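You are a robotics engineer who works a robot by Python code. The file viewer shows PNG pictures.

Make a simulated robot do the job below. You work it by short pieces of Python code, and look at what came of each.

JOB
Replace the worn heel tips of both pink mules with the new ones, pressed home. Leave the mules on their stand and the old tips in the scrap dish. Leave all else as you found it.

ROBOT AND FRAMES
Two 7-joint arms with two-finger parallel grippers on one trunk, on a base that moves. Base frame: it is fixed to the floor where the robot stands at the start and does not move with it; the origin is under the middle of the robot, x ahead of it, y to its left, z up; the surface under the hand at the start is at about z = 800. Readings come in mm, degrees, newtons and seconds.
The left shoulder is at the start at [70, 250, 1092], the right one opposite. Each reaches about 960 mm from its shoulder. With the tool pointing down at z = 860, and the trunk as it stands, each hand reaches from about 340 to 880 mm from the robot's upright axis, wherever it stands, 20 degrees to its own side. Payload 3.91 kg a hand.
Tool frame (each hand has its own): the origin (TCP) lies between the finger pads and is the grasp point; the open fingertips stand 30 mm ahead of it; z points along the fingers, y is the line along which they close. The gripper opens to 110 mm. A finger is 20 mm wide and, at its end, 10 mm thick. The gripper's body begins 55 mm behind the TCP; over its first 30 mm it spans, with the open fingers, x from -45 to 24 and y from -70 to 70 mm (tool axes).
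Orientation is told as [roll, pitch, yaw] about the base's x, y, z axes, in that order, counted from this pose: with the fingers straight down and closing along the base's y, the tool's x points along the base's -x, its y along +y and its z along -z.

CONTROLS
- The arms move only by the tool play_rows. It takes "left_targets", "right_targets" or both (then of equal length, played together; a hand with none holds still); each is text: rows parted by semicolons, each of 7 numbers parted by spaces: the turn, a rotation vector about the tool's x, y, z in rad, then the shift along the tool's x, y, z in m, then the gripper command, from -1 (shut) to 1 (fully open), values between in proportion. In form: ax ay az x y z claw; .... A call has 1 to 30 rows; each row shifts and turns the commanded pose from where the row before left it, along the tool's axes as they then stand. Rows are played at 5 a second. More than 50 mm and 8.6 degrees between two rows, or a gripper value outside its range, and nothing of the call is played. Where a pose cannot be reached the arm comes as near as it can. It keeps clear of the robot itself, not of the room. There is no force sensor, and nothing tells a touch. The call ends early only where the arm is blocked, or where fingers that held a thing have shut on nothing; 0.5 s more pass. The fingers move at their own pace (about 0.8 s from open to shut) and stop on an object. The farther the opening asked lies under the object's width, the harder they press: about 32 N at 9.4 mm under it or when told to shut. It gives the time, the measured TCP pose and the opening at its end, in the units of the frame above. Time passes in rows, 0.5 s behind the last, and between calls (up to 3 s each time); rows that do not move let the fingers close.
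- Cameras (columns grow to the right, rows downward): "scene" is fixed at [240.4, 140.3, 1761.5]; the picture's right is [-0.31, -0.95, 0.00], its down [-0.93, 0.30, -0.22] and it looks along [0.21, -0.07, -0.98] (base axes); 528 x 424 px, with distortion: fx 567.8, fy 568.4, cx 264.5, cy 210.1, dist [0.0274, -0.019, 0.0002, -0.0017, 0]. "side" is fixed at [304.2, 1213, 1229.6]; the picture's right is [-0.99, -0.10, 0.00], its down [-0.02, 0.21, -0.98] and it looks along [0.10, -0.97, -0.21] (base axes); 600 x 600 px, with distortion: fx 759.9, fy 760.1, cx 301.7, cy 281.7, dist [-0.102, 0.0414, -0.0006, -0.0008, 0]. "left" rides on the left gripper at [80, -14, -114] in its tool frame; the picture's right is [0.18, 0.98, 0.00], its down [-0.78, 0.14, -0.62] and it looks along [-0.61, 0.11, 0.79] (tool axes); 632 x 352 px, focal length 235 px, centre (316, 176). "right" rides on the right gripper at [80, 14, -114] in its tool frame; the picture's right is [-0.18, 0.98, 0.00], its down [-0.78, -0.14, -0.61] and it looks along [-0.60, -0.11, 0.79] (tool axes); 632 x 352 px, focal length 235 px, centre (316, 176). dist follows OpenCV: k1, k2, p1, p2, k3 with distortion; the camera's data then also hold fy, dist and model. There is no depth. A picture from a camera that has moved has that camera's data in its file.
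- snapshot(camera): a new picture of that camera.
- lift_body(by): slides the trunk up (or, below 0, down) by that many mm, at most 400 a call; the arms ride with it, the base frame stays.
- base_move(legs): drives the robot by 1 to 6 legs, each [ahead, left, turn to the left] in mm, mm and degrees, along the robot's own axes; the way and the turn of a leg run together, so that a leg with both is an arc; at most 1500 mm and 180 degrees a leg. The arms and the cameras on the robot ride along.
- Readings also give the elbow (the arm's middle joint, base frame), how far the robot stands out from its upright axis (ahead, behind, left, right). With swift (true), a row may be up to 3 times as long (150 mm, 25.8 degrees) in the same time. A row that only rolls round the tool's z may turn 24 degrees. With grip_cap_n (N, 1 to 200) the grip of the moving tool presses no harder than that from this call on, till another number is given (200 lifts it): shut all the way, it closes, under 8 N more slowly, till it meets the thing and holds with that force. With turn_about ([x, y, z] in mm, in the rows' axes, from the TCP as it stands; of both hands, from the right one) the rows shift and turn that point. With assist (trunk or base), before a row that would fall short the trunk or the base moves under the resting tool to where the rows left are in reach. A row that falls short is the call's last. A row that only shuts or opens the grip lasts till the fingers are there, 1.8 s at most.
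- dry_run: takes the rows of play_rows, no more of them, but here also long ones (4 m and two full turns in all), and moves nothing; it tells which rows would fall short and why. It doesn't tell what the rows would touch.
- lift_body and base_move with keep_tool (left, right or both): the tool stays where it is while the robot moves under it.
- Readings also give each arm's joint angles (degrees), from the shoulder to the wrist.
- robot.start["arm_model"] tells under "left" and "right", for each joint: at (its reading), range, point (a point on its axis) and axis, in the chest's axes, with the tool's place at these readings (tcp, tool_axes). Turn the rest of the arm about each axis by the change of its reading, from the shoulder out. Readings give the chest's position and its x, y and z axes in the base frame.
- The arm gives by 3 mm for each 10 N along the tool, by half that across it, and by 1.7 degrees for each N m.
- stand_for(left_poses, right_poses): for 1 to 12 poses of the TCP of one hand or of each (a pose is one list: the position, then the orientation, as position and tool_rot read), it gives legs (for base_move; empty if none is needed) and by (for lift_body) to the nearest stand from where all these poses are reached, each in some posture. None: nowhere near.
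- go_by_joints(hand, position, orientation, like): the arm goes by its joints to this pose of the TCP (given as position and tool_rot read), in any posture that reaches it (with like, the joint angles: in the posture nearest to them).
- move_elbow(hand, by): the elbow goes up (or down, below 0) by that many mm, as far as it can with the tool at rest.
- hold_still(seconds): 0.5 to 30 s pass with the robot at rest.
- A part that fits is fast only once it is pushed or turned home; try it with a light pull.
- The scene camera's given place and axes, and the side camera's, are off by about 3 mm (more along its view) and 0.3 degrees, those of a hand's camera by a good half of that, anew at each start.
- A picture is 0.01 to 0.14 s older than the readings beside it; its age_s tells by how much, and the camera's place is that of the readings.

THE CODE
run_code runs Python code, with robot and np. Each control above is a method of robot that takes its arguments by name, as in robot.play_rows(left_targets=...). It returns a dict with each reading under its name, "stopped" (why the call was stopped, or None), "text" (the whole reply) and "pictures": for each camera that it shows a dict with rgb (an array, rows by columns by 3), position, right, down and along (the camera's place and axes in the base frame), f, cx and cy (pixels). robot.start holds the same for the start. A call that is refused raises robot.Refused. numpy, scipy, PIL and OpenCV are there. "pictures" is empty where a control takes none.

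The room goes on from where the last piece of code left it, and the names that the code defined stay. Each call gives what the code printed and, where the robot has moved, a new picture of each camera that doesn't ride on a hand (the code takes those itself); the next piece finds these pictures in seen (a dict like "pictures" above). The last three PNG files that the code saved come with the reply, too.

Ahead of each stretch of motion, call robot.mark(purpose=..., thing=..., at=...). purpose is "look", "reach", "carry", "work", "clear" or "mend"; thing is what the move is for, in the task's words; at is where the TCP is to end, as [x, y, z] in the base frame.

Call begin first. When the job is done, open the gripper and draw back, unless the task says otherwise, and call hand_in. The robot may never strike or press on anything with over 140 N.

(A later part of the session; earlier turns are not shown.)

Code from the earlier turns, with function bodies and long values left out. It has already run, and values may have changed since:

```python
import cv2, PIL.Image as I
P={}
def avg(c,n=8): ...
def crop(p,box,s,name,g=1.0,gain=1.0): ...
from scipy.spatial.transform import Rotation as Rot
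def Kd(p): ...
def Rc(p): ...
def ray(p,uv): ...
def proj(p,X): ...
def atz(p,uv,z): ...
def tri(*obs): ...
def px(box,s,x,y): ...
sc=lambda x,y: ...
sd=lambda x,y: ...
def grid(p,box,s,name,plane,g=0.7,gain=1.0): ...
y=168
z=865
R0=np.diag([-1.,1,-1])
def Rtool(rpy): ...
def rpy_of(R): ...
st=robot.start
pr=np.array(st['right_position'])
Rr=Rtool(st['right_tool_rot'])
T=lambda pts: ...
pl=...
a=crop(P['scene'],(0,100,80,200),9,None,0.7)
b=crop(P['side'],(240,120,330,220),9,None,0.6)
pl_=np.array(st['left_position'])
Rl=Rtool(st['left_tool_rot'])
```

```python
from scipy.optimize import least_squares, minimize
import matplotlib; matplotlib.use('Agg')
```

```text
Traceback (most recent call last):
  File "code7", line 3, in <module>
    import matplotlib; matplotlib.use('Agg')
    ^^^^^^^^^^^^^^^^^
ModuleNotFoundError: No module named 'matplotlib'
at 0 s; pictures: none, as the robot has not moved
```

```python
from scipy.optimize import least_squares, minimize
YAW=3.3
def Rz(a): return Rot.from_euler('z',a,degrees=True).as_matrix()
HL=np.array([430.5,168.,0]); HR=np.array([437.,59.,0])
us=np.array([-30,25,35,50,70,90,110,125,170,203.]); zs=np.array([861,861,863,874,891,907,920,925,925,921.])
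img=cv2.resize(P['scene']['rgb'].astype(np.float32),None,fx=4,fy=4,interpolation=cv2.INTER_CUBIC)
m=((img[...,0]-img[...,2]>22)&(img[...,0]>90)).astype(np.uint8)
m[:, :135*4]=0; m[:,300*4:]=0; m[255*4:]=0
cs=sorted(cv2.findContours(m,cv2.RETR_EXTERNAL,cv2.CHAIN_APPROX_NONE)[0],key=lambda c:-len(c))[:2]
cs=sorted(cs,key=lambda c:c[:,0,0].mean())
outl={}
for nm,c,H in zip('LR',cs,(HL,HR)):
    o=[]
    for uv in (c[::8,0]+.5)/4-.5:
        z=890
        for _ in range(8):
            X=atz(P['scene'],uv,z)-[2,0,0]; l=Rz(-YAW)@(X-H); z=np.interp(l[0],us,zs)
        o.append(l)
    outl[nm]=o=np.array(o)
    print(nm,o[:,0].min().round(),o[:,0].max().round())
    print([(u,o[abs(o[:,0]-u)<3,1].min().round(),o[abs(o[:,0]-u)<3,1].max().round()) for u in range(-25,195,15)])
```

```text
L -30.0 204.0
[(-25, np.float64(-17.0), np.float64(19.0)), (-10, np.float64(-25.0), np.float64(26.0)), (5, np.float64(-24.0), np.float64(27.0)), (20, np.float64(-25.0), np.float64(28.0)), (35, np.float64(-18.0), np.float64(27.0)), (50, np.float64(-23.0), np.float64(26.0)), (65, np.float64(-23.0), np.float64(26.0)), (80, np.float64(-26.0), np.float64(32.0)), (95, np.float64(-32.0), np.float64(38.0)), (110, np.float64(-34.0), np.float64(43.0)), (125, np.float64(-34.0), np.float64(45.0)), (140, np.float64(-32.0), np.float64(47.0)), (155, np.float64(-29.0), np.float64(46.0)), (170, np.float64(-21.0), np.float64(42.0)), (185, np.float64(-10.0), np.float64(36.0))]
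R -30.0 205.0
[(-25, np.float64(-19.0), np.float64(17.0)), (-10, np.float64(-26.0), np.float64(26.0)), (5, np.float64(-26.0), np.float64(26.0)), (20, np.float64(-26.0), np.float64(27.0)), (35, np.float64(-9.0), np.float64(26.0)), (50, np.float64(-25.0), np.float64(25.0)), (65, np.float64(-25.0), np.float64(24.0)), (80, np.float64(-30.0), np.float64(27.0)), (95, np.float64(-37.0), np.float64(32.0)), (110, np.float64(-42.0), np.float64(35.0)), (125, np.float64(-44.0), np.float64(35.0)), (140, np.float64(-45.0), np.float64(33.0)), (155, np.float64(-44.0), np.float64(30.0)), (170, np.float64(-41.0), np.float64(22.0)), (185, np.float64(-35.0), np.float64(12.0))]
at 0 s; pictures: none, as the robot has not moved
```

```python
np.set_printoptions(suppress=True,precision=2,linewidth=160)
ou=np.array([-30,-25,-10,5,20,35,50,65,80,95,110,125,140,155,170,185,204.])
oin=np.array([8,17,26,26,26,26,25,24,27,32,35,35,33,30,22,11,-12.]); oout=np.array([8,19,26,26,27,27,26,26,31,38,43,45,46,45,42,36,18.])
def mule_pts(H,side,tip=False):
    pts=[]
    for u in np.arange(-30,205,3.):
        a,b=-np.interp(u,ou,oin),np.interp(u,ou,oout); z=np.interp(u,us,zs)
        for v in np.linspace(a,b,12): pts+= [[u,side*v,z],[u,side*v,z-8]]
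        if u>103:
            zb=np.interp(u,[105,130,170,204],[862,878,890,912])
            for t in np.linspace(0,np.pi,14): pts.append([u,side*((a+b)/2+(b-a)/2*np.cos(t)),z-8-(z-8-zb)*np.sin(t)**0.7])
    for z in np.arange(861,931 if tip else 922,3.):
        f=np.interp(z,[861,880,900,920],[23,16,14,13]); bk=np.interp(z,[861,880,900,920],[27,19,16,13.5]); w=np.interp(z,[861,880,900,920],[26,19,15.5,14])
        for v in np.linspace(-w,w,8): pts.append([f,v,z])
        for u in np.linspace(0,f,4): pts+=[[u,w,z],[u,-w,z]]
        for t in np.linspace(0,np.pi,14): pts.append([-bk*np.sin(t)**0.7,w*np.sign(np.cos(t))*abs(np.cos(t))**0.7,z])
    return np.array(pts)@Rz(YAW).T+H
def cyl(c,r,z0,z1,n=12,dz=3): return [[c[0]+r*np.cos(t),c[1]+r*np.sin(t),z] for z in np.linspace(z0,z1,max(2,int((z1-z0)/dz))) for t in np.arange(n)*2*np.pi/n]
def stand_pts(H,side):
    pts=cyl((0,0),8,804,850)+cyl((0,0),15,804,806)+cyl((0,0),16,846,853)+cyl((172,side*10),6,804,885)+cyl((172,side*10),10,882,890)+cyl((172,side*10),12,804,806)
    for s in (-1,1):
        pts+=cyl((9,s*31),2,849,868,4)+[[9,s*v,850] for v in range(0,31,3)]
    return np.array(pts)@Rz(YAW).T+H
ML,MR=mule_pts(HL,1),mule_pts(HR,-1); MLt,MRt=mule_pts(HL,1,True),mule_pts(HR,-1,True)
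ST=np.vstack([stand_pts(HL,1),stand_pts(HR,-1)])
def gboxes(w,hand='right'):
    h=w/2; B=[]
    for s in (-1,1):
        for (x,t,z0,z1) in [(10,10,5,30),(11,17.5,-42,6),(13,22,-65,-42)]:
            B.append([-x,x,min(s*h,s*(h+t)),max(s*h,s*(h+t)),z0,z1])
    cy=14 if hand=='right' else -14
    B+=[[-25,24,-70,70,-100,-54],[-45,-24,-27,27,-90,-56],[-35,35,-35,35,-160,-100],[30,75,cy/2-14,cy/2+14,-127,-118],[70,106,cy-17,cy+17,-138,-103],[-48,48,-50,50,-240,-155]]
    B=np.array(B,float); return (B[:,0::2]+B[:,1::2])/2,(B[:,1::2]-B[:,0::2])/2
SG=np.array([[a,b,c] for a in(-1,1) for b in(-1,1) for c in(-1,1)])
def clear(p,R,w,pts,hand='right',det=False,floor=804):
    c,h=gboxes(w,hand); L=(pts-p)@R
    q=np.abs(L[:,None]-c)-h; d=np.linalg.norm(np.maximum(q,0),axis=2)+np.minimum(q.max(2),0)
    cor=(c[:,None]+h[:,None]*SG).reshape(-1,3)@R.T+p
    fl=cor[:,2].min()-floor
    if det:
        i,j=np.unravel_index(d.argmin(),d.shape); return round(d.min(),1),pts[i].round(),int(j),round(fl,1)
    return min(d.min(),fl+8)
def grasp_pose(C,Rt,k,tilt,dx,depth=8,dyaw=0):
    # C tip top centre, Rt tip axes (fwd,left,up); k quarter turns ; tilt about closing axis
    Rb=Rt@Rz(90*k+dyaw); R=Rb@R0@Rot.from_euler('y',tilt,degrees=True).as_matrix()
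    low=10*abs(np.sin(np.radians(tilt)))
    tipc=C+Rb@np.array([dx,0,-depth+low])
    return tipc-30*R[:,2],R
C1=np.array([486,124.5,824.]);Rt1=Rz(54.5)
for nm,pts in [('both',np.vstack([ML,MRt,ST])),('noL',np.vstack([MRt,ST])),('noR',np.vstack([ML,ST]))]:
    res=[]
    for k in range(4):
        best=None
        for tilt in range(-70,71,5):
            for dx in (-6,0,6):
                p,R=grasp_pose(C1,Rt1,k,tilt,dx)
                cc=clear(p,R,36,pts[::2])
                res.append((round(cc,1),k,tilt,dx))
    res.sort(reverse=True); print(nm)
    seen_=set()
    for r in res:
        key=(r[1],np.sign(r[2]))
        if key in seen_: continue
        seen_.add(key); p,R=grasp_pose(C1,Rt1,*r[1:]); print('  ',r,R[:,2],clear(p,R,36,pts,det=True))
```

```text
both
   (np.float64(-5.7), 0, -25, 6) [ 0.25  0.34 -0.91] (np.float64(-5.7), array([526.,  71., 907.]), 6, np.float64(12.0))
   (np.float64(-7.2), 3, -15, 6) [ 0.21 -0.15 -0.97] (np.float64(-8.1), array([495., 152., 877.]), 4, np.float64(12.0))
   (np.float64(-7.8), 2, 10, 6) [ 0.1   0.14 -0.98] (np.float64(-8.7), array([431., 153., 912.]), 6, np.float64(12.0))
   (np.float64(-8.0), 1, 10, -6) [ 0.14 -0.1  -0.98] (np.float64(-8.0), array([450.,  74., 912.]), 6, np.float64(12.0))
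   (np.float64(-9.5), 1, 0, 6) [ 0.  0. -1.] (np.float64(-9.5), array([527., 167., 911.]), 6, np.float64(12.0))
   (np.float64(-10.5), 3, 0, -6) [ 0.  0. -1.] (np.float64(-10.5), array([527., 167., 911.]), 6, np.float64(12.0))
   (np.float64(-11.2), 0, 10, 6) [-0.1  -0.14 -0.98] (np.float64(-11.2), array([540.,  99., 917.]), 6, np.float64(12.0))
   (np.float64(-11.3), 2, -10, -6) [-0.1  -0.14 -0.98] (np.float64(-11.3), array([540.,  99., 917.]), 6, np.float64(12.0))
   (np.float64(-11.5), 1, -5, 6) [-0.07  0.05 -1.  ] (np.float64(-11.5), array([530., 161., 913.]), 6, np.float64(12.0))
   (np.float64(-12.5), 3, 5, -6) [-0.07  0.05 -1.  ] (np.float64(-12.5), array([530., 161., 913.]), 6, np.float64(12.0))
   (np.float64(-17.6), 2, 0, 6) [ 0.  0. -1.] (np.float64(-17.6), array([444., 155., 918.]), 6, np.float64(12.0))
   (np.float64(-18.4), 0, 0, 6) [ 0.  0. -1.] (np.float64(-18.4), array([444., 155., 921.]), 6, np.float64(12.0))
noL
   (np.float64(13.2), 0, 40, 0) [-0.37 -0.52 -0.77] (np.float64(13.2), array([564., 100., 902.]), 6, np.float64(12.0))
   (np.float64(12.6), 2, -40, 0) [-0.37 -0.52 -0.77] (np.float64(12.6), array([564., 100., 902.]), 6, np.float64(12.0))
   (np.float64(4.5), 3, -30, 0) [ 0.41 -0.29 -0.87] (np.float64(2.8), array([441., 136., 868.]), 1, np.float64(12.0))
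   (np.float64(4.5), 1, 30, 0) [ 0.41 -0.29 -0.87] (np.float64(2.8), array([441., 136., 868.]), 4, np.float64(12.0))
   (np.float64(-4.1), 1, -15, 0) [-0.21  0.15 -0.97] (np.float64(-4.1), array([591.,  43., 925.]), 10, np.float64(12.0))
   (np.float64(-5.7), 0, -25, 6) [ 0.25  0.34 -0.91] (np.float64(-5.7), array([526.,  71., 907.]), 6, np.float64(12.0))
   (np.float64(-7.8), 2, 10, 6) [ 0.1   0.14 -0.98] (np.float64(-7.8), array([532.,  84., 911.]), 6, np.float64(12.0))
   (np.float64(-8.0), 3, 10, -6) [-0.14  0.1  -0.98] (np.float64(-8.0), array([450.,  74., 912.]), 6, np.float64(12.0))
   (np.float64(-8.3), 3, 0, 6) [ 0.  0. -1.] (np.float64(-8.3), array([450.,  75., 909.]), 6, np.float64(12.0))
   (np.float64(-8.3), 1, 0, 6) [ 0.  0. -1.] (np.float64(-8.3), array([450.,  75., 909.]), 6, np.float64(12.0))
   (np.float64(-12.2), 2, 0, 6) [ 0.  0. -1.] (np.float64(-12.2), array([534.,  97., 913.]), 6, np.float64(12.0))
   (np.float64(-12.8), 0, 0, -6) [ 0.  0. -1.] (np.float64(-12.8), array([534.,  97., 913.]), 6, np.float64(12.0))
noR
   (np.float64(6.4), 2, 25, 6) [ 0.25  0.34 -0.91] (np.float64(5.3), array([453., 143., 853.]), 1, np.float64(12.0))
   (np.float64(6.1), 0, -30, 0) [ 0.29  0.41 -0.87] (np.float64(2.8), array([453., 143., 853.]), 4, np.float64(12.0))
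   (np.float64(-2.8), 3, 50, 0) [-0.62  0.44 -0.64] (np.float64(-3.2), array([600.,  63., 890.]), 8, np.float64(12.0))
   (np.float64(-2.8), 1, -50, 0) [-0.62  0.44 -0.64] (np.float64(-3.2), array([600.,  63., 890.]), 8, np.float64(12.0))
   (np.float64(-5.8), 3, -15, 6) [ 0.21 -0.15 -0.97] (np.float64(-8.1), array([495., 152., 877.]), 4, np.float64(12.0))
   (np.float64(-6.8), 1, 10, -6) [ 0.14 -0.1  -0.98] (np.float64(-7.7), array([498., 148., 880.]), 1, np.float64(12.0))
   (np.float64(-9.3), 2, -10, -6) [-0.1  -0.14 -0.98] (np.float64(-11.2), array([444., 167., 915.]), 6, np.float64(12.0))
   (np.float64(-9.5), 1, 0, 6) [ 0.  0. -1.] (np.float64(-9.5), array([527., 167., 911.]), 6, np.float64(12.0))
   (np.float64(-10.3), 0, 10, 6) [-0.1  -0.14 -0.98] (np.float64(-10.9), array([444., 167., 915.]), 6, np.float64(12.0))
   (np.float64(-10.5), 3, 0, -6) [ 0.  0. -1.] (np.float64(-10.5), array([527., 167., 911.]), 6, np.float64(12.0))
   (np.float64(-17.6), 2, 0, 6) [ 0.  0. -1.] (np.float64(-17.6), array([444., 155., 918.]), 6, np.float64(12.0))
   (np.float64(-18.4), 0, 0, 6) [ 0.  0. -1.] (np.float64(-18.4), array([444., 155., 921.]), 6, np.float64(12.0))
at 0 s; pictures: none, as the robot has not moved
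```

```python
from scipy.spatial.transform import Slerp, RotationSpline
from scipy.interpolate import CubicSpline, PchipInterpolator
cmd={h:dict(p=np.array(st[h+'_position'],float),R=Rtool(st[h+'_tool_rot']),w=110.) for h in('left','right')}
last=st
def Ry(a): return Rot.from_euler('y',a,degrees=True).as_matrix()
def Rx(a): return Rot.from_euler('x',a,degrees=True).as_matrix()
def ori(yaw,lean=0,roll=0): return Rz(yaw)@R0@Ry(-lean)@Rx(roll)   # lean>0: fingers point along heading yaw, camera beneath
def ang(A,B): return np.degrees(Rot.from_matrix(A.T@B).magnitude())
def path(h,wps,n=None,v=35,va=7.5):
    c=cmd[h]; W=[(c['p'],c['R'],c['w'])]
    for p,R,w in wps: W.append((W[-1][0] if p is None else np.array(p,float),W[-1][1] if R is None else R,W[-1][2] if w is None else w))
    d=[max(np.linalg.norm(b[0]-a[0])/v,ang(a[1],b[1])/va,0.3) for a,b in zip(W,W[1:])]
    t=np.r_[0,np.cumsum(d)]
    if n is None: n=int(np.ceil(t[-1]*(1.15 if len(W)>2 else 1)))+(2 if t[-1]>2 else 0)
    wt=np.ones(n)
    if n>=6: wt[0]=.45;wt[-1]=.3;wt[-2]=.7
    elif n>=3: wt[0]=.7;wt[-1]=.5
    s=np.minimum(np.cumsum(wt)/wt.sum()*t[-1],t[-1])
    ps=PchipInterpolator(t,np.array([x[0] for x in W]))(s); Rs=Slerp(t,Rot.from_matrix([x[1] for x in W]))(s).as_matrix(); ws=np.interp(s,t,[x[2] for x in W])
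    return list(zip(ps,Rs,ws))
def rows(h,L,c=None):
    c=c or cmd[h];p,R=c['p'],c['R'];o=[]
    for q,Q,w in L:
        o.append(' '.join('%.6f'%x for x in [*Rot.from_matrix(R.T@Q).as_rotvec(),*(R.T@(q-p)/1000),np.clip(w/55-1,-1,1)])); p,R=q,Q
    return '; '.join(o)
def meas(h,r=None):
    r=r or last; return np.array(r[h+'_position'],float),Rtool(r[h+'_tool_rot'])
def play(left=None,right=None,dry=False,**kw):
    global last
    D={h:list(L) for h,L in(('left',left),('right',right)) if L}
    n=max(len(L) for L in D.values())
    for L in D.values(): L+= [L[-1]]*(n-len(L))
    a={h+'_targets':rows(h,L) for h,L in D.items()}
    if dry:
        r=robot.dry_run(**a); print(n,'rows;',r['text']); return r
    r=robot.play_rows(**a,**kw); last=r
    print('t',r['t'],'rows',n,'stopped:',r['stopped'])
    for h,L in D.items():
        cmd[h]=dict(p=np.array(L[-1][0],float),R=L[-1][1],w=L[-1][2])
    for h in ('left','right'):
        p,R=meas(h); print(' ',h,p,r[h+'_tool_rot'],'w',r[h+'_width'],'err',(p-cmd[h]['p']).round(1),np.degrees(Rot.from_matrix(R@cmd[h]['R'].T).as_rotvec()).round(1),'elbow',r[h+'_elbow'],'q',r[h+'_joint angles'])
    return r
def gpts(p,R,w,hand):
    c,h=gboxes(w,hand);o=[]
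    for ci,hi in zip(c,h):
        g=np.stack(np.meshgrid(*[np.linspace(-1,1,max(2,int(x/4)+1)) for x in hi]),-1).reshape(-1,3); g=g[np.abs(g).max(1)>.999]; o.append(ci+g*hi)
    return np.vstack(o)@R.T+p
RhL=ori(YAW-90,70); phL=HL+[-1,0,894]-18*RhL[:,2]
RpL=ori(YAW); ppL=HL+[0,0,952]
print(RhL,phL)
print(clear(phL,RhL,55,np.vstack([MLt,ST]),'left',True),clear(ppL,RpL,44,gpts(phL,RhL,32,'left'),'right',True))
Lp=path('left',[(phL-60*RhL[:,2],RhL,58)]); Rp=path('right',[(ppL+[0,0,45],RpL,46)],n=len(Lp))
r=play(Lp,Rp,dry=True); print(r.keys())
# check of the fixed cameras on the fingertips
for nm,(p0,R_) in dict(left=(pl_,Rl),right=(pr,Rr)).items():
    print(nm,proj(P['side'],np.array([[-10,65,30],[10,55,30],[-10,-55,30],[10,-65,30]])@R_.T+p0))
print(px((140,20),4.5,171,1057),px((140,20),4.5,261,1055),px((140,20),4.5,289,981),px((140,20),4.5,368,979),px((240,120),9,978-720,893),px((240,120),9,1083-720,890),px((240,120),9,1160-720,815))
```

```text
[[-0.02  1.    0.05]
 [ 0.34  0.06 -0.94]
 [-0.94  0.   -0.34]] [428.53 184.89 900.16]
(np.float64(9.5), array([411., 162., 879.]), 0, np.float64(31.8)) (np.float64(7.3), array([444., 199., 917.]), 3, np.float64(118.0))
17 rows; every row is in reach
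dict_keys(['stopped', 'text', 'every row is in reach', 'pictures'])
left [[176.9  252.18]
 [197.85 250.84]
 [203.23 234.9 ]
 [221.33 233.87]]
right [[269.25 215.51]
 [281.63 214.93]
 [278.73 207.43]
 [290.04 206.94]]
[177.61 254.5 ] [197.61 254.06] [203.83 237.61] [221.39 237.17] [268.22 218.78] [279.89 218.44] [288.44 210.11]
at 0 s; pictures: scene, side
```

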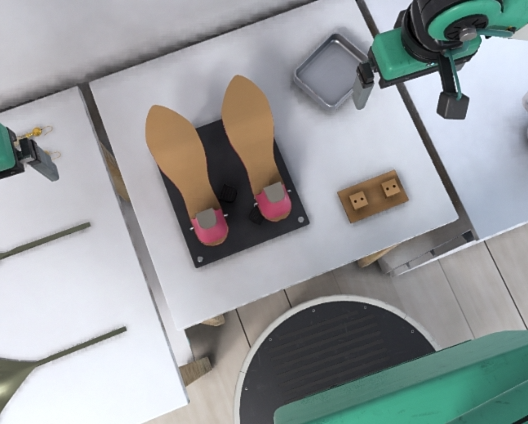

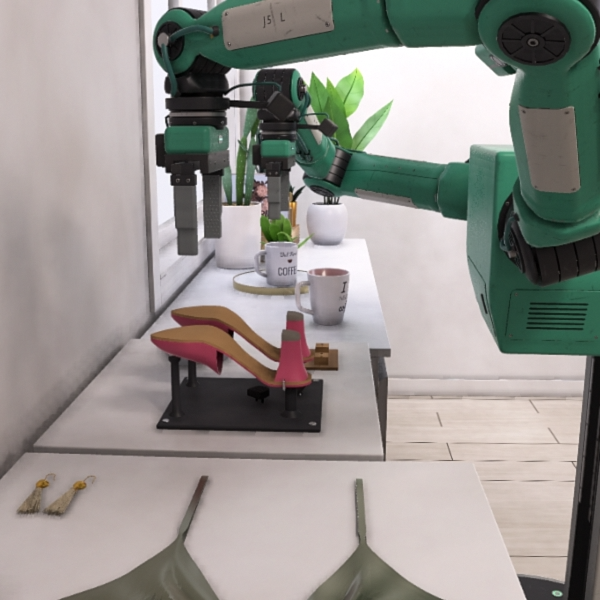

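```python
phL=phL+[0,0,4]; ppL=ppL+[0,0,4]
Lp=path('left',[(phL-60*RhL[:,2],RhL,58)]); Rp=path('right',[(ppL+[0,0,40],RpL,46)],n=len(Lp))
robot.mark(purpose='reach',thing='worn heel tip of the left mule (left hand: its heel)',at=ppL.tolist())
r=play(Lp,Rp)
S=[dict(P)]
def look(cams=('scene','side','left','right'),n=6):
    d={c:avg(c,n) for c in cams}; d['pose']={h:meas(h) for h in('left','right')}; d['w']={h:last[h+'_width'] for h in('left','right')}; S.append(d); print('look',len(S)-1); return d
V=look()
crop(V['left'],(0,0,632,352),2.2,'a.png',0.6)
crop(V['right'],(0,0,632,352),2.2,'b.png',0.6)
```

```text
t 4.5 rows 17 stopped: None
  left [422.2 241.  925.9] [0.1, -70.0, -86.9] w 58.0 err [-3.1 -0.2  1.2] [ 0.  -0.  -0.1] elbow [143.3, 640.5, 1119.0] q [-58.9, 99.2, 38.9, 125.3, 163.2, -40.4, -96.7]
  right [429.3 166.9 994.2] [-0.2, 0.0, 3.2] w 46.8 err [-1.2 -1.1 -1.8] [-0.2 -0.  -0.1] elbow [459.0, -206.7, 1175.0] q [102.2, -3.8, -87.5, 93.9, -77.8, 90.9, -85.1]
look 1
at 5 s; pictures: scene, side, a.png, b.png
```

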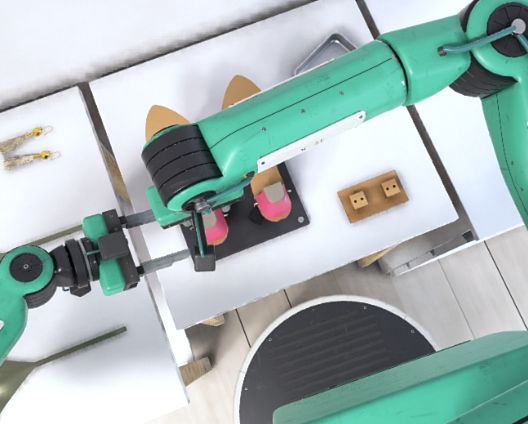

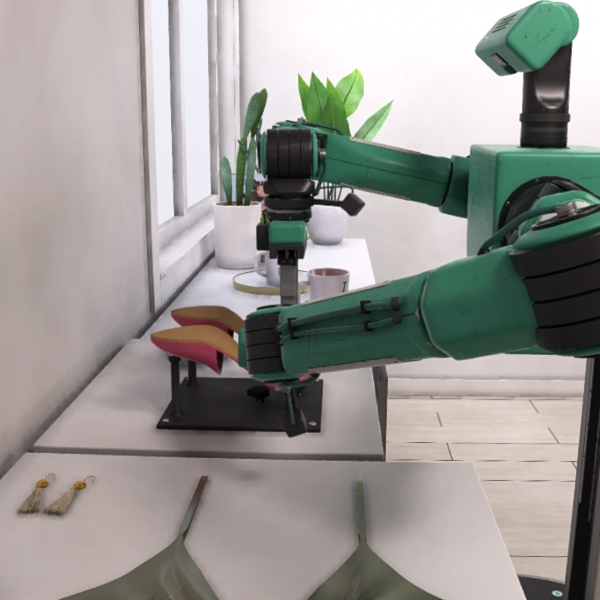

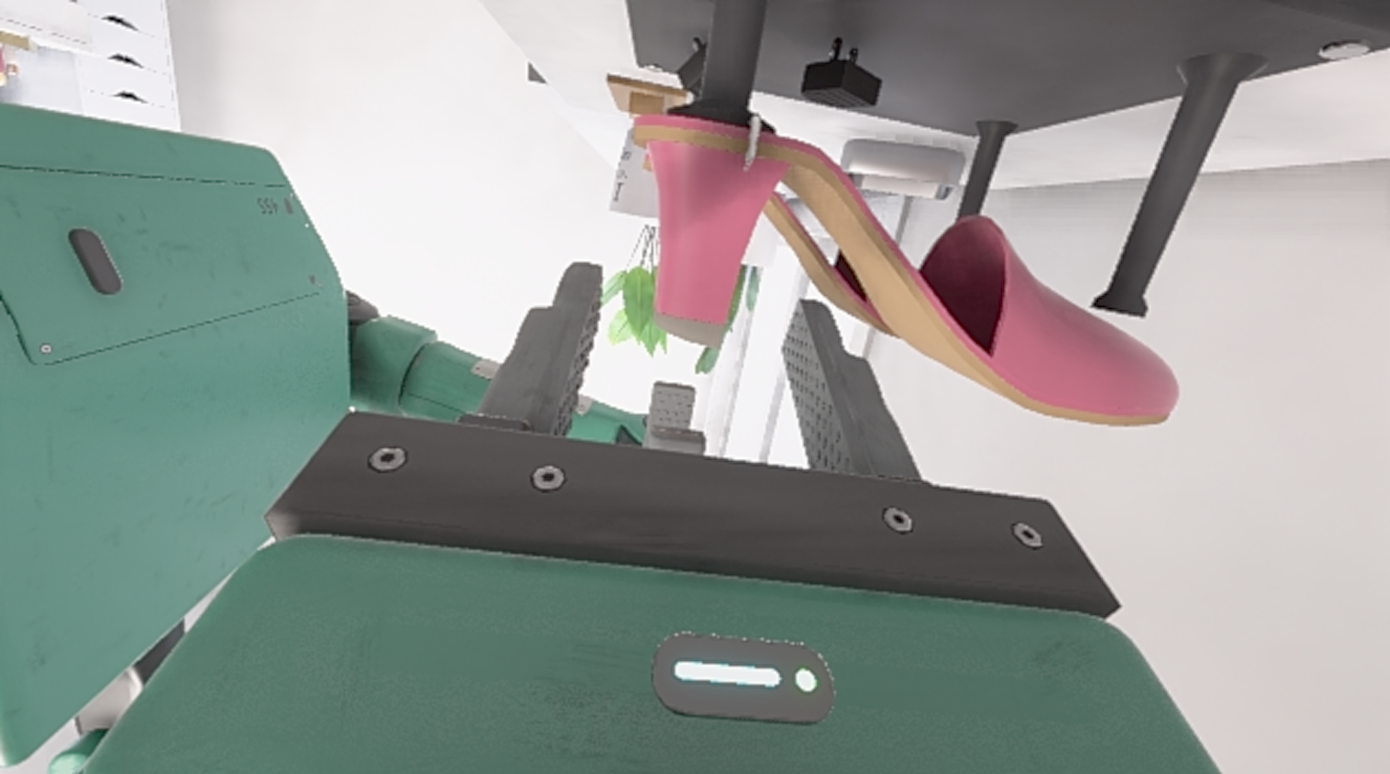

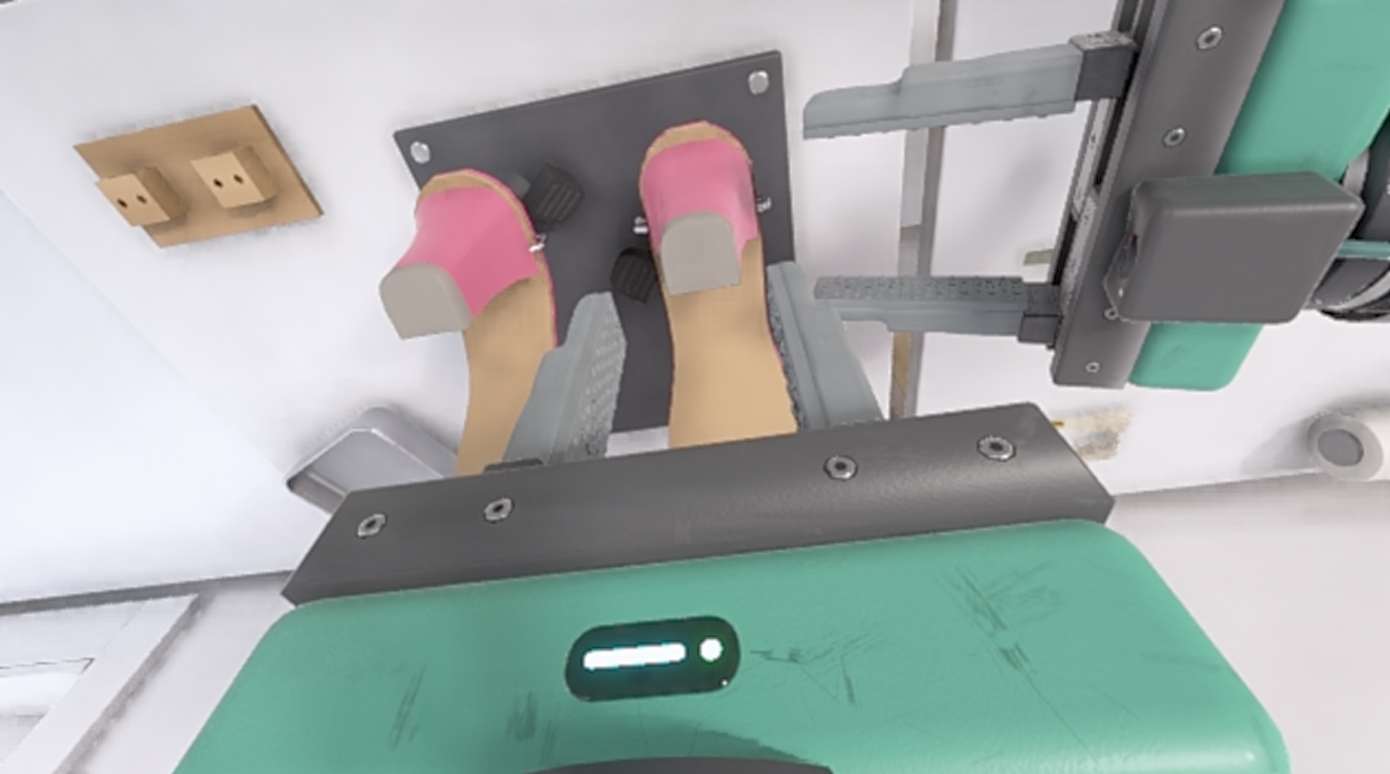

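```python
OFF={'left':np.array([80,-14,-114.]),'right':np.array([80,14,-114.])}
MC={}
for h in('left','right'):
    M=Rot.from_matrix([Rc(S[0][h])@Rtool(st[h+'_tool_rot']),Rc(S[1][h])@meas(h)[1]]).mean().as_matrix(); MC[h]=M
def tp(p,h):
    R=Rc(p).T@MC[h]; return p['position']-R@OFF[h],R
for h in('left','right'):
    a,b=tp(S[0][h],h),tp(S[1][h],h)
    print(h,a[0],rpy_of(a[1]),b[0],rpy_of(b[1]),'moved',b[0]-a[0],'cmd',cmd[h]['p']-np.array(st[h+'_position']))
crop(V['right'],(165,15,375,165),6.5,'a.png',0.6,1.2)
crop(V['left'],(255,0,425,200),6,'b.png',0.6,1.2)
a=crop(V['right'],(225,65,275,115),14,None,0.7,3); b=crop(V['left'],(290,5,340,55),14,None,0.7,2)
I.fromarray(np.hstack([a,b])).save('c.png')
```

```text
left [ 502.51  384.22 1123.36] [-0.08  0.09  0.05] [421.63 239.31 927.48] [  0.31 -69.99 -87.04] moved [ -80.88 -144.91 -195.88] cmd [ -79.82 -143.53 -197.62]
right [ 482.94 -129.64 1094.28] [-0.02  0.02 -0.08] [429.81 168.7  994.37] [-0.18 -0.02  3.18] moved [-53.13 298.34 -99.9 ] cmd [ -52.8  298.8 -100. ]
at 5 s; pictures: a.png, b.png, c.png
```

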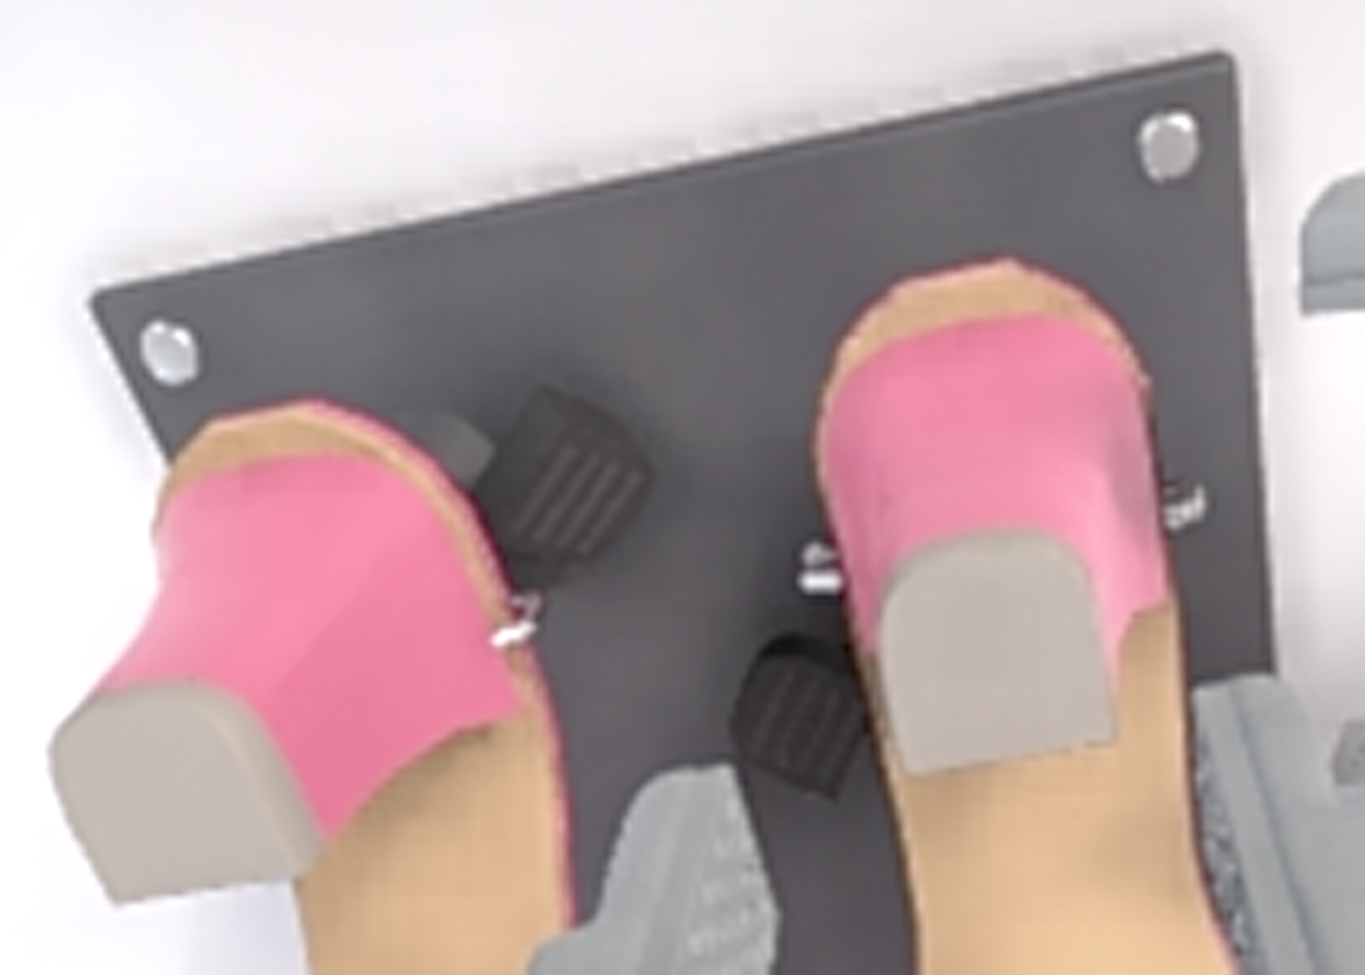

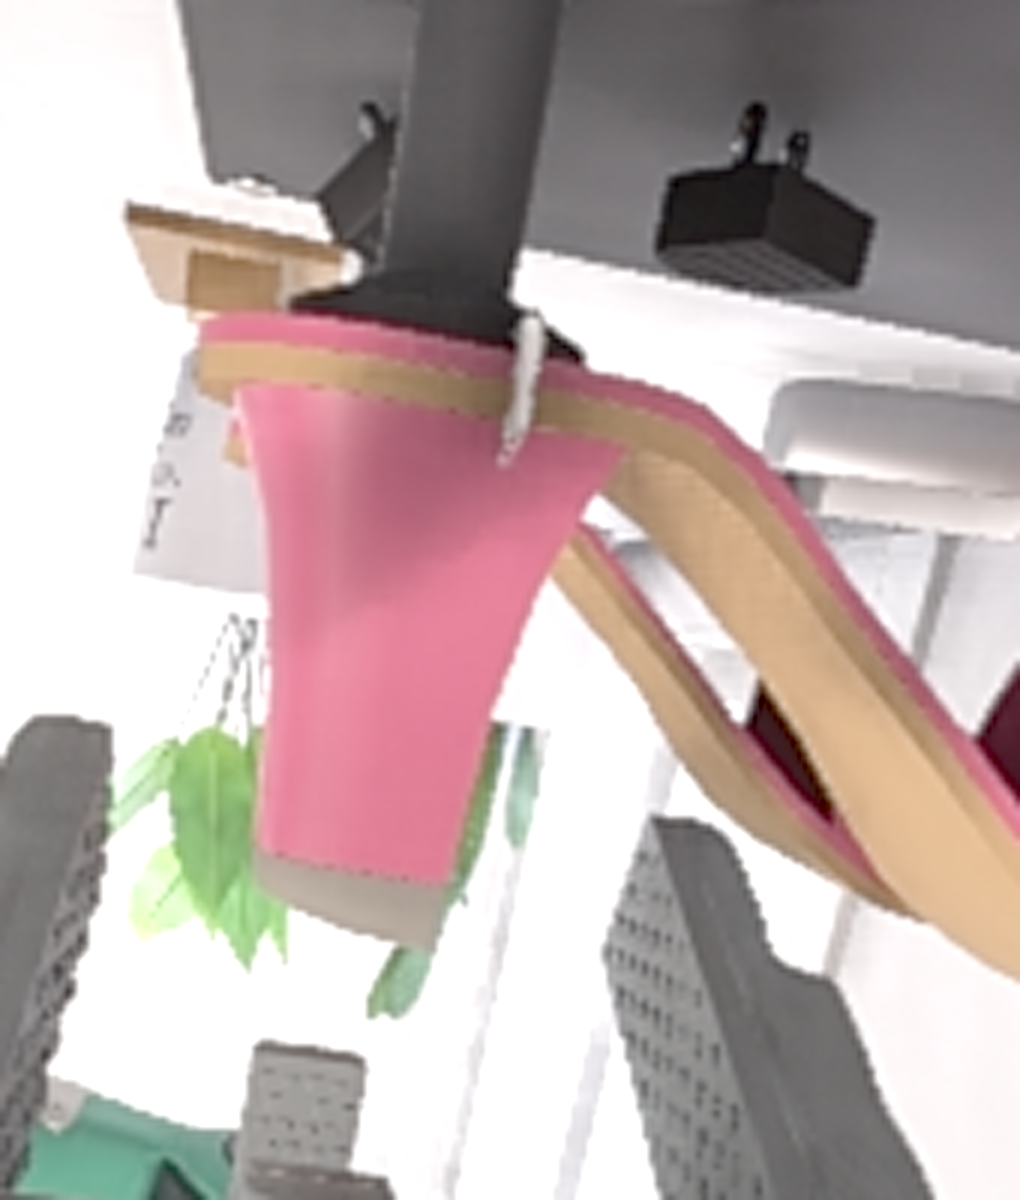

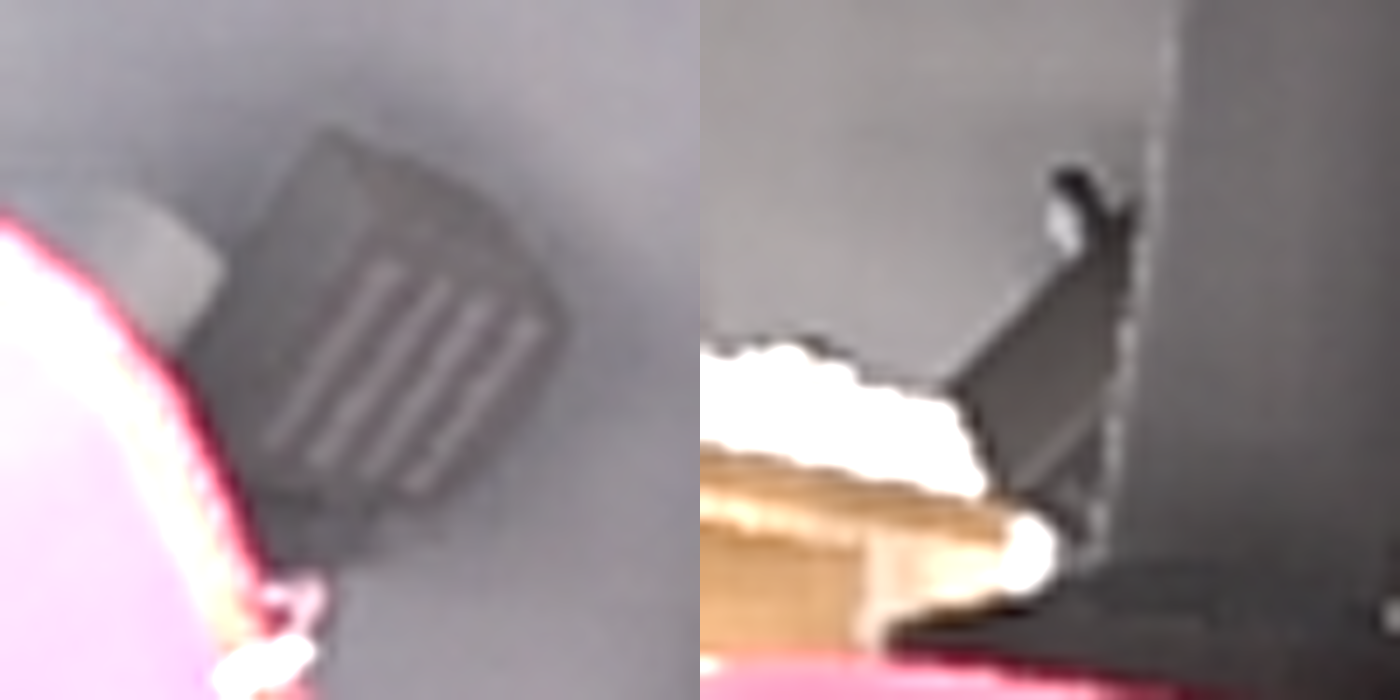

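```python
def over(p,box,s,lines,g=0.7,gain=1.0,col=(255,255,0),dots=None):
    a=crop(p,box,s,None,g,gain).copy()
    for pts in lines:
        uv=(proj(p,pts)-np.array(box[:2])+.5)*s-.5
        cv2.polylines(a,[(uv*16).round().astype(np.int32)],False,col,1,cv2.LINE_AA,4)
    if dots is not None:
        for uv in (proj(p,dots)-np.array(box[:2])+.5)*s-.5: cv2.circle(a,tuple(int(round(x)) for x in uv),1,(0,255,0),-1)
    return a
def fingl(p,R,w):
    o=[]
    for s in(-1,1):
        y=s*w/2; o.append(np.array([[10,y,-40],[10,y,30],[-10,y,30],[-10,y,-40]])@R.T+p)
        o.append(np.array([[10,y,30],[10,y+s*10,30],[10,y+s*10,6],[11,y+s*17.5,6],[11,y+s*17.5,-42]])@R.T+p)
    return o
for h,nm in(('right','a.png'),('left','b.png')):
    p=S[1][h]; I.fromarray(over(p,(215,105,425,225),7,fingl(*tp(p,h),S[1]['w'][h]))).save(nm)
p=S[1]['right']; a=over(p,(355,10,495,170),6,fingl(*tp(S[1]['left'],'left'),58))
p=S[1]['left']; b=over(p,(285,140,335,220),12,fingl(*tp(S[1]['right'],'right'),46.8))
I.fromarray(np.hstack([a,b])).save('c.png')
```

```text
at 5 s; pictures: a.png, b.png, c.png
```

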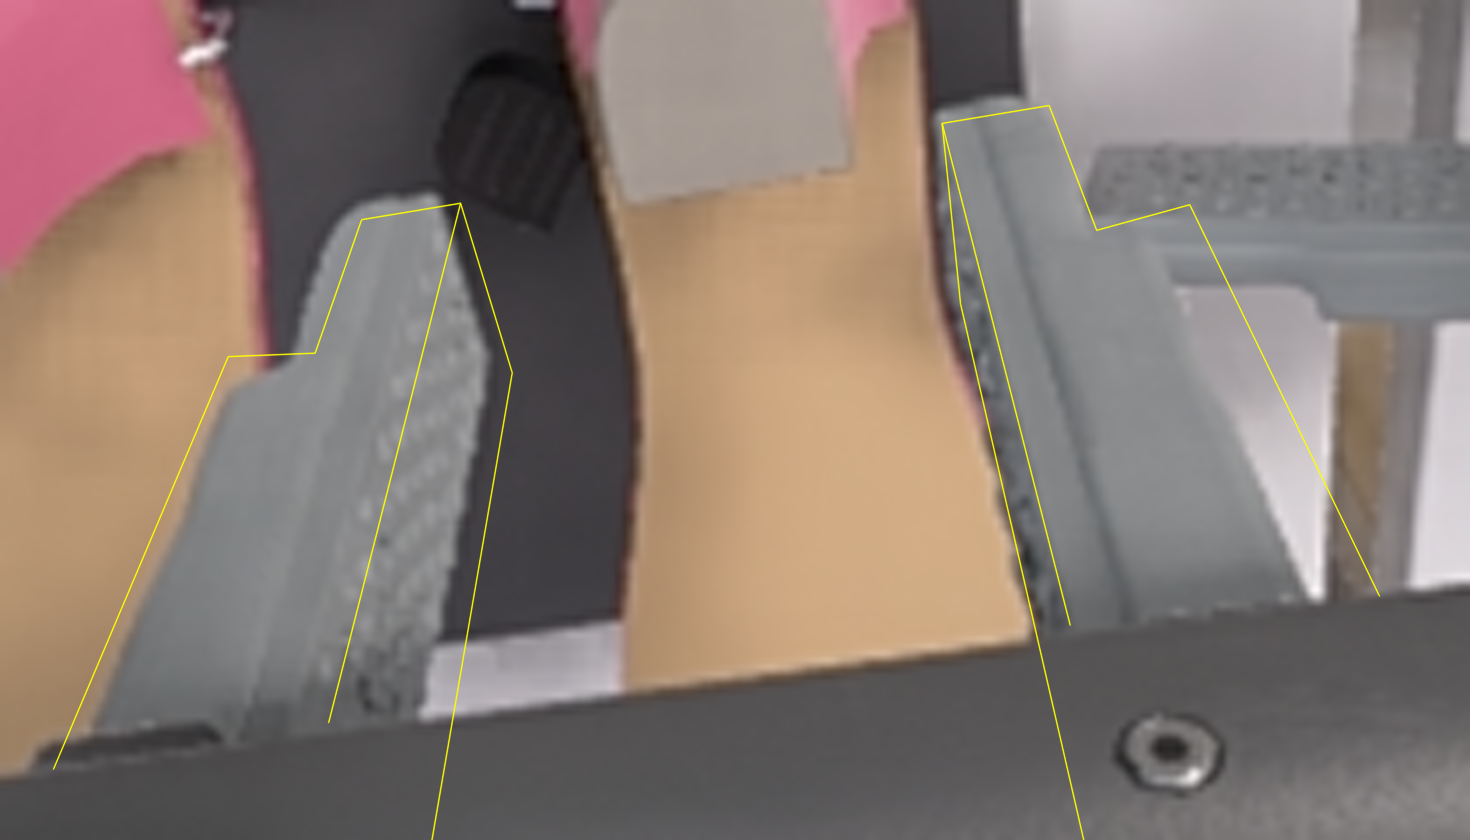

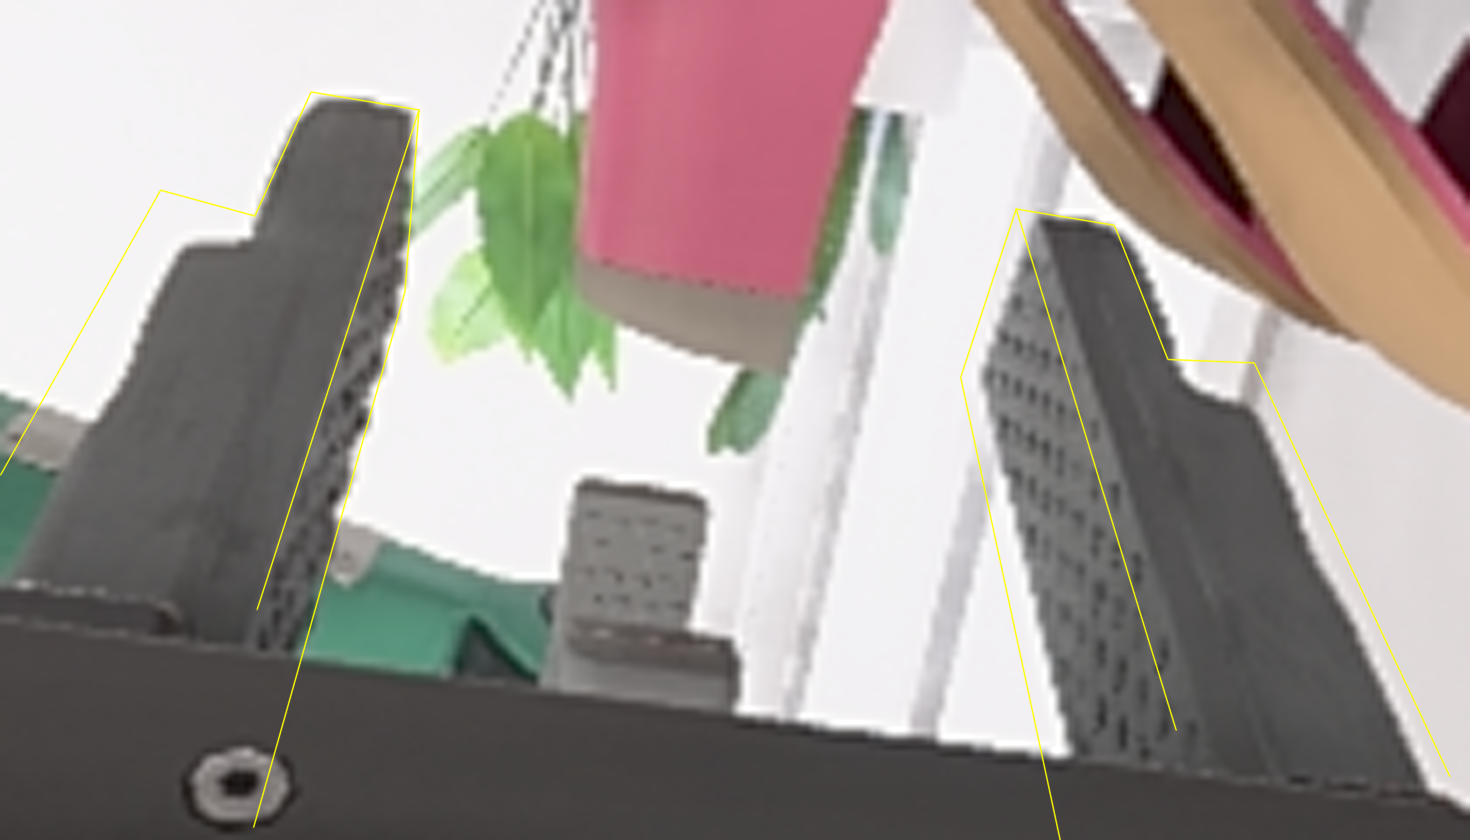

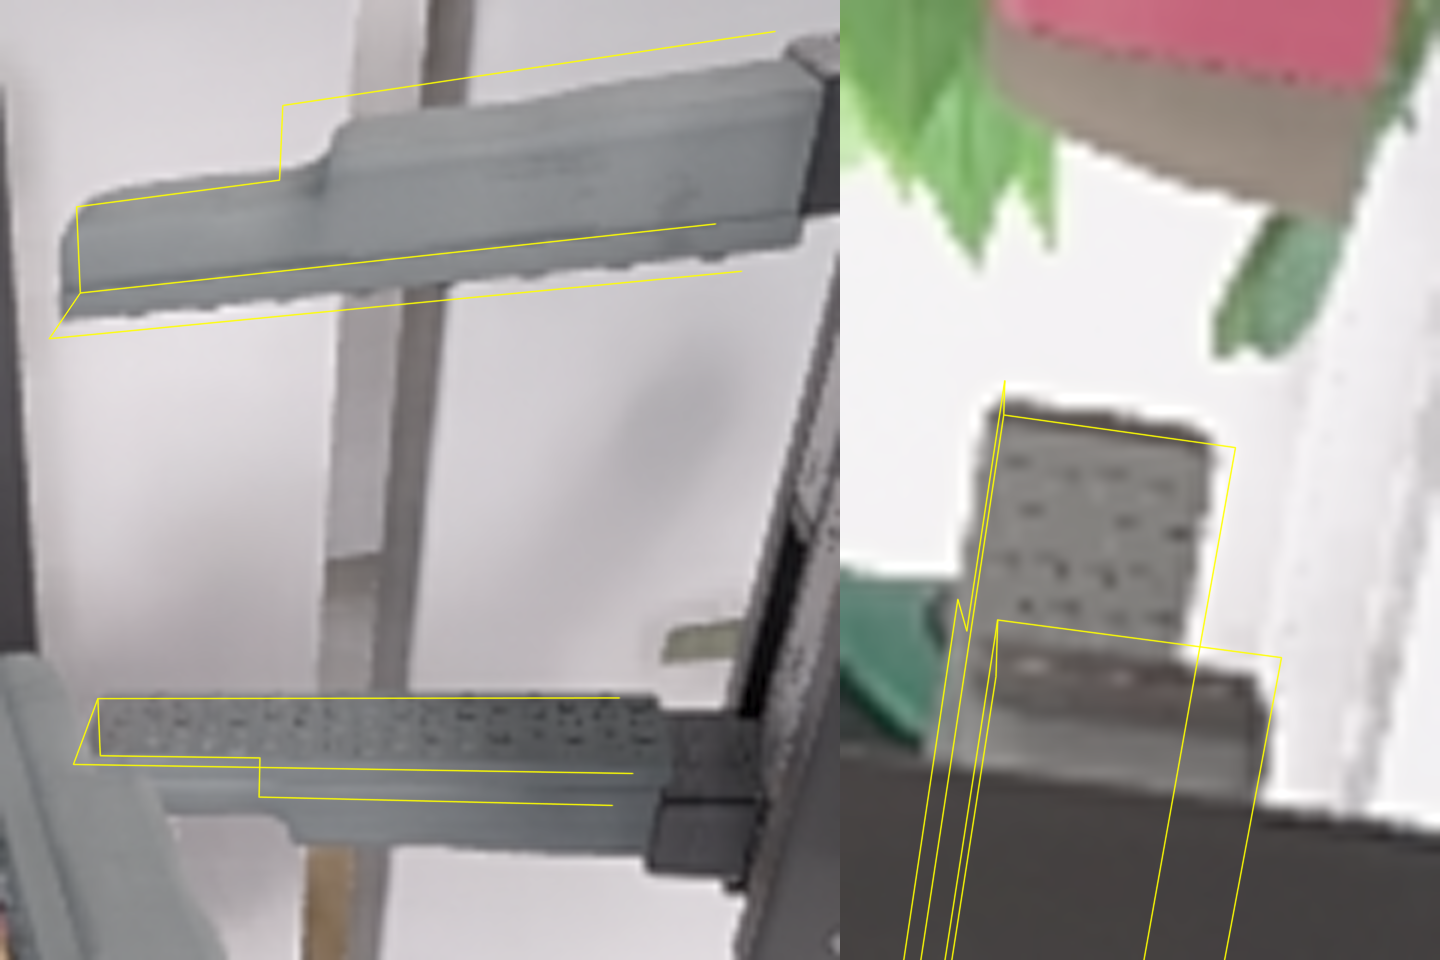

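```python
OBS=[] # (look,cam,name or (hand,x,side,z),uv,sigma)
def ob(k,c,box,s,d,sig=0.5,xo=0):
    for n,xy in d.items(): OBS.append((k,c,n,px(box,s,xy[0]-xo,xy[1]),sig))
ob(0,'scene',(185,170),10,dict(s1=(152,882),s2=(1160,495),Lfl=(106,440),Lfr=(277,374),Rfl=(781,182),Rfr=(957,114),a=(397,138),b=(352,285)),0.4)
ob(0,'side',(235,300),8,dict(s1=(622,986),s2=(648,641),Lfl=(376,272),Lfr=(383,236),Rfl=(415,118),Rfr=(421,88),a=(98,716),b=(203,742),p1=(221,823),p2=(173,808),h1=(694,435),h2=(699,360)),0.5)
ob(0,'scene',(130,20),4,dict(h1=(915,720),h2=(1043,670)),0.4)
ob(0,'right',(400,0),6,dict(a=(588,222),b=(688,96),Rfl=(730,12),Rfr=(545,58)),0.5)
ob(1,'right',(165,15),6.5,dict(s1=(1168,146),s2=(169,352),Lfl=(1115,741),Lfr=(908,777),Rfl=(297,877),Rfr=(115,907),a=(836,800)),0.4)
ob(1,'right',(0,0),2.2,dict(h1=(228.5,180.5),h2=(131.5,201)),0.6)
ob(1,'left',(255,0),6,dict(Lfl=(432,950),a=(858,287),b=(765,237),p1=(757,101),p2=(799,130),s2=(250,184)),0.5)
ob(1,'right',(215,105),7,{('right',10,-1):(441,193),('right',-10,-1):(490,355),('right',10,1):(931,111)},0.4)
ob(1,'left',(215,105),7,{('left',10,-1):(420,110),('left',10,1):(1036,214),('left',-10,1):(983,378)},0.4)
ob(1,'right',(355,10),6,{('left',-10,-1):(60,322),('left',10,1):(100,697)},0.8)
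ob(1,'left',(285,140),12,{('right',10,-1):(985,415),('right',-10,-1):(1215,447),('right',10,1):(977,640),('right',-10,1):(1258,677)},0.8,840)
ob(0,'right',(110,90),3.3,{('right',10,-1):(407,166),('right',-10,-1):(439,237),('right',10,1):(947,74),('right',-10,1):(946,161)},0.7)
ob(0,'left',(0,0),2,{('left',10,-1):(466,227),('left',-10,-1):(467,279),('left',10,1):(799,284),('left',-10,1):(779,328)},0.8)
ob(0,'side',(140,20),4.5,{('left',10,1):(261,1055),('left',-10,-1):(289,981)},0.7)
ob(0,'side',(240,120),9,{('right',10,1):(1083,890)},0.8,720)
S[0]['w']={'left':109.9,'right':109.9}
CAMS=['scene','side','left','right']
def corr(p,c,x=None):
    x=CX[c] if x is None else x
    R=Rot.from_rotvec(np.radians(x[3:])).as_matrix()@Rc(p); q=dict(p); q['position']=p['position']+Rc(p).T@x[:3]; q['right'],q['down'],q['along']=R; return q
def BA():
    global CX,PT,GAP
    names=sorted({o[2] for o in OBS if isinstance(o[2],str)})
    X0=np.array([tri(*[(S[o[0]][o[1]],o[3]) for o in OBS if o[2]==n])[0] for n in names])
    def f(x):
        cx={c:x[6*i:6*i+6] for i,c in enumerate(CAMS)}; X=dict(zip(names,x[25:].reshape(-1,3))); r=[]; cc={}
        for k,c,n,uv,sg in OBS:
            if (k,c) not in cc: cc[k,c]=corr(S[k][c],c,cx[c])
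            if isinstance(n,str): Q=X[n]
            else:
                p,R=tp(S[k][n[0]],n[0]); Q=p+R@[n[1],n[2]*(S[k]['w'][n[0]]/2+x[24]),30]
            r+=list((proj(cc[k,c],Q)[0]-uv)/sg)
        for c in CAMS: r+=list(cx[c]/(np.array([3,3,5,.3,.3,.3]) if c in('scene','side') else np.array([1.7,1.7,2.5,.17,.17,.17])))
        return np.array(r+[x[24]/.5])
    s=least_squares(f,np.r_[np.zeros(25),X0.ravel()],loss='soft_l1',f_scale=1.5,diff_step=None)
    CX={c:s.x[6*i:6*i+6] for i,c in enumerate(CAMS)}; PT=dict(zip(names,s.x[25:].reshape(-1,3))); GAP=s.x[24]
    print('rms',np.sqrt(np.mean(s.fun**2)),'gap',GAP); [print(c,CX[c]) for c in CAMS]; [print(n,PT[n]) for n in names]
    for o,r in zip(OBS,s.fun[:2*len(OBS)].reshape(-1,2)):
        if np.abs(r).max()>2: print('  out',o[:3],r*o[4])
BA()
C=lambda k,c:corr(S[k][c],c)
print('heel top FL',tri((C(1,'left'),px((255,0),6,447,884)),(C(0,'side'),px((235,300),8,376,323))))
def aty(p,uv,y):
    r=ray(p,uv); return p['position']+r*(y-p['position'][1])/r[1]
print('heel top FL',aty(C(1,'left'),px((255,0),6,447,884),PT['Lfl'][1]))
print('new1 bottom b',aty(C(1,'left'),px((255,0),6,779,162),PT['b'][1]))
print('t2 bottom corner',tri((C(1,'left'),px((290,5),14,245,390)),(C(1,'right'),px((225,65),14,328,122)),(C(0,'scene'),px((240,190),18,362,632))))
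print('t2 top corner',tri((C(1,'left'),px((290,5),14,295,490)),(C(1,'right'),px((225,65),14,385,190))))
```

```text
rms 0.9768385668894974 gap 0.9290173005176109
scene [-0.04  0.32 -4.52  0.34  0.03 -0.01]
side [ 0.4  -3.03  2.63 -0.08 -0.1  -0.04]
left [-2.1  -0.41  1.51 -0.01 -0.46  0.07]
right [ 1.05  1.   -1.2   0.13 -0.09 -0.14]
Lfl [438.44 184.76 934.69]
Lfr [440.47 158.11 934.42]
Rfl [445.11  74.99 934.53]
Rfr [446.63  48.15 934.18]
a [498.54 128.75 829.67]
b [476.34 143.08 830.05]
h1 [401.54 -80.64 822.25]
h2 [ 404.94 -140.71  822.04]
p1 [476.21 125.93 807.69]
p2 [486.83 117.55 807.23]
s1 [392.43 205.61 810.85]
s2 [402.53  22.23 810.23]
  out (0, 'scene', 'Rfl') [ 0.91 -0.49]
  out (1, 'right', 'a') [-0.86  0.09]
  out (1, 'right', ('right', -10, -1)) [0.22 0.96]
  out (1, 'right', ('left', -10, -1)) [-4.35 -0.02]
  out (1, 'right', ('left', 10, 1)) [-2.32 -0.39]
  out (1, 'left', ('right', 10, -1)) [1.6 0.1]
  out (1, 'left', ('right', -10, -1)) [1.78 0.18]
  out (1, 'left', ('right', 10, 1)) [ 2.18 -0.63]
  out (1, 'left', ('right', -10, 1)) [ 2.68 -0.54]
heel top FL (array([438.5, 183.1, 925.2]), [array([-0.4, -0. ]), array([-0.2,  0. ])])
heel top FL [438.5  184.76 924.9 ]
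new1 bottom b [476.   143.08 820.29]
t2 bottom corner (array([412.5,  93.1, 826.3]), [array([-0.2, -0.1]), array([-0.2,  0.1]), array([-0.1, -0.1])])
t2 top corner (array([416.8,  98.4, 833.2]), [array([-0.2, -0.1]), array([0.1, 0.2])])
at 5 s; pictures: none, as the robot has not moved
```

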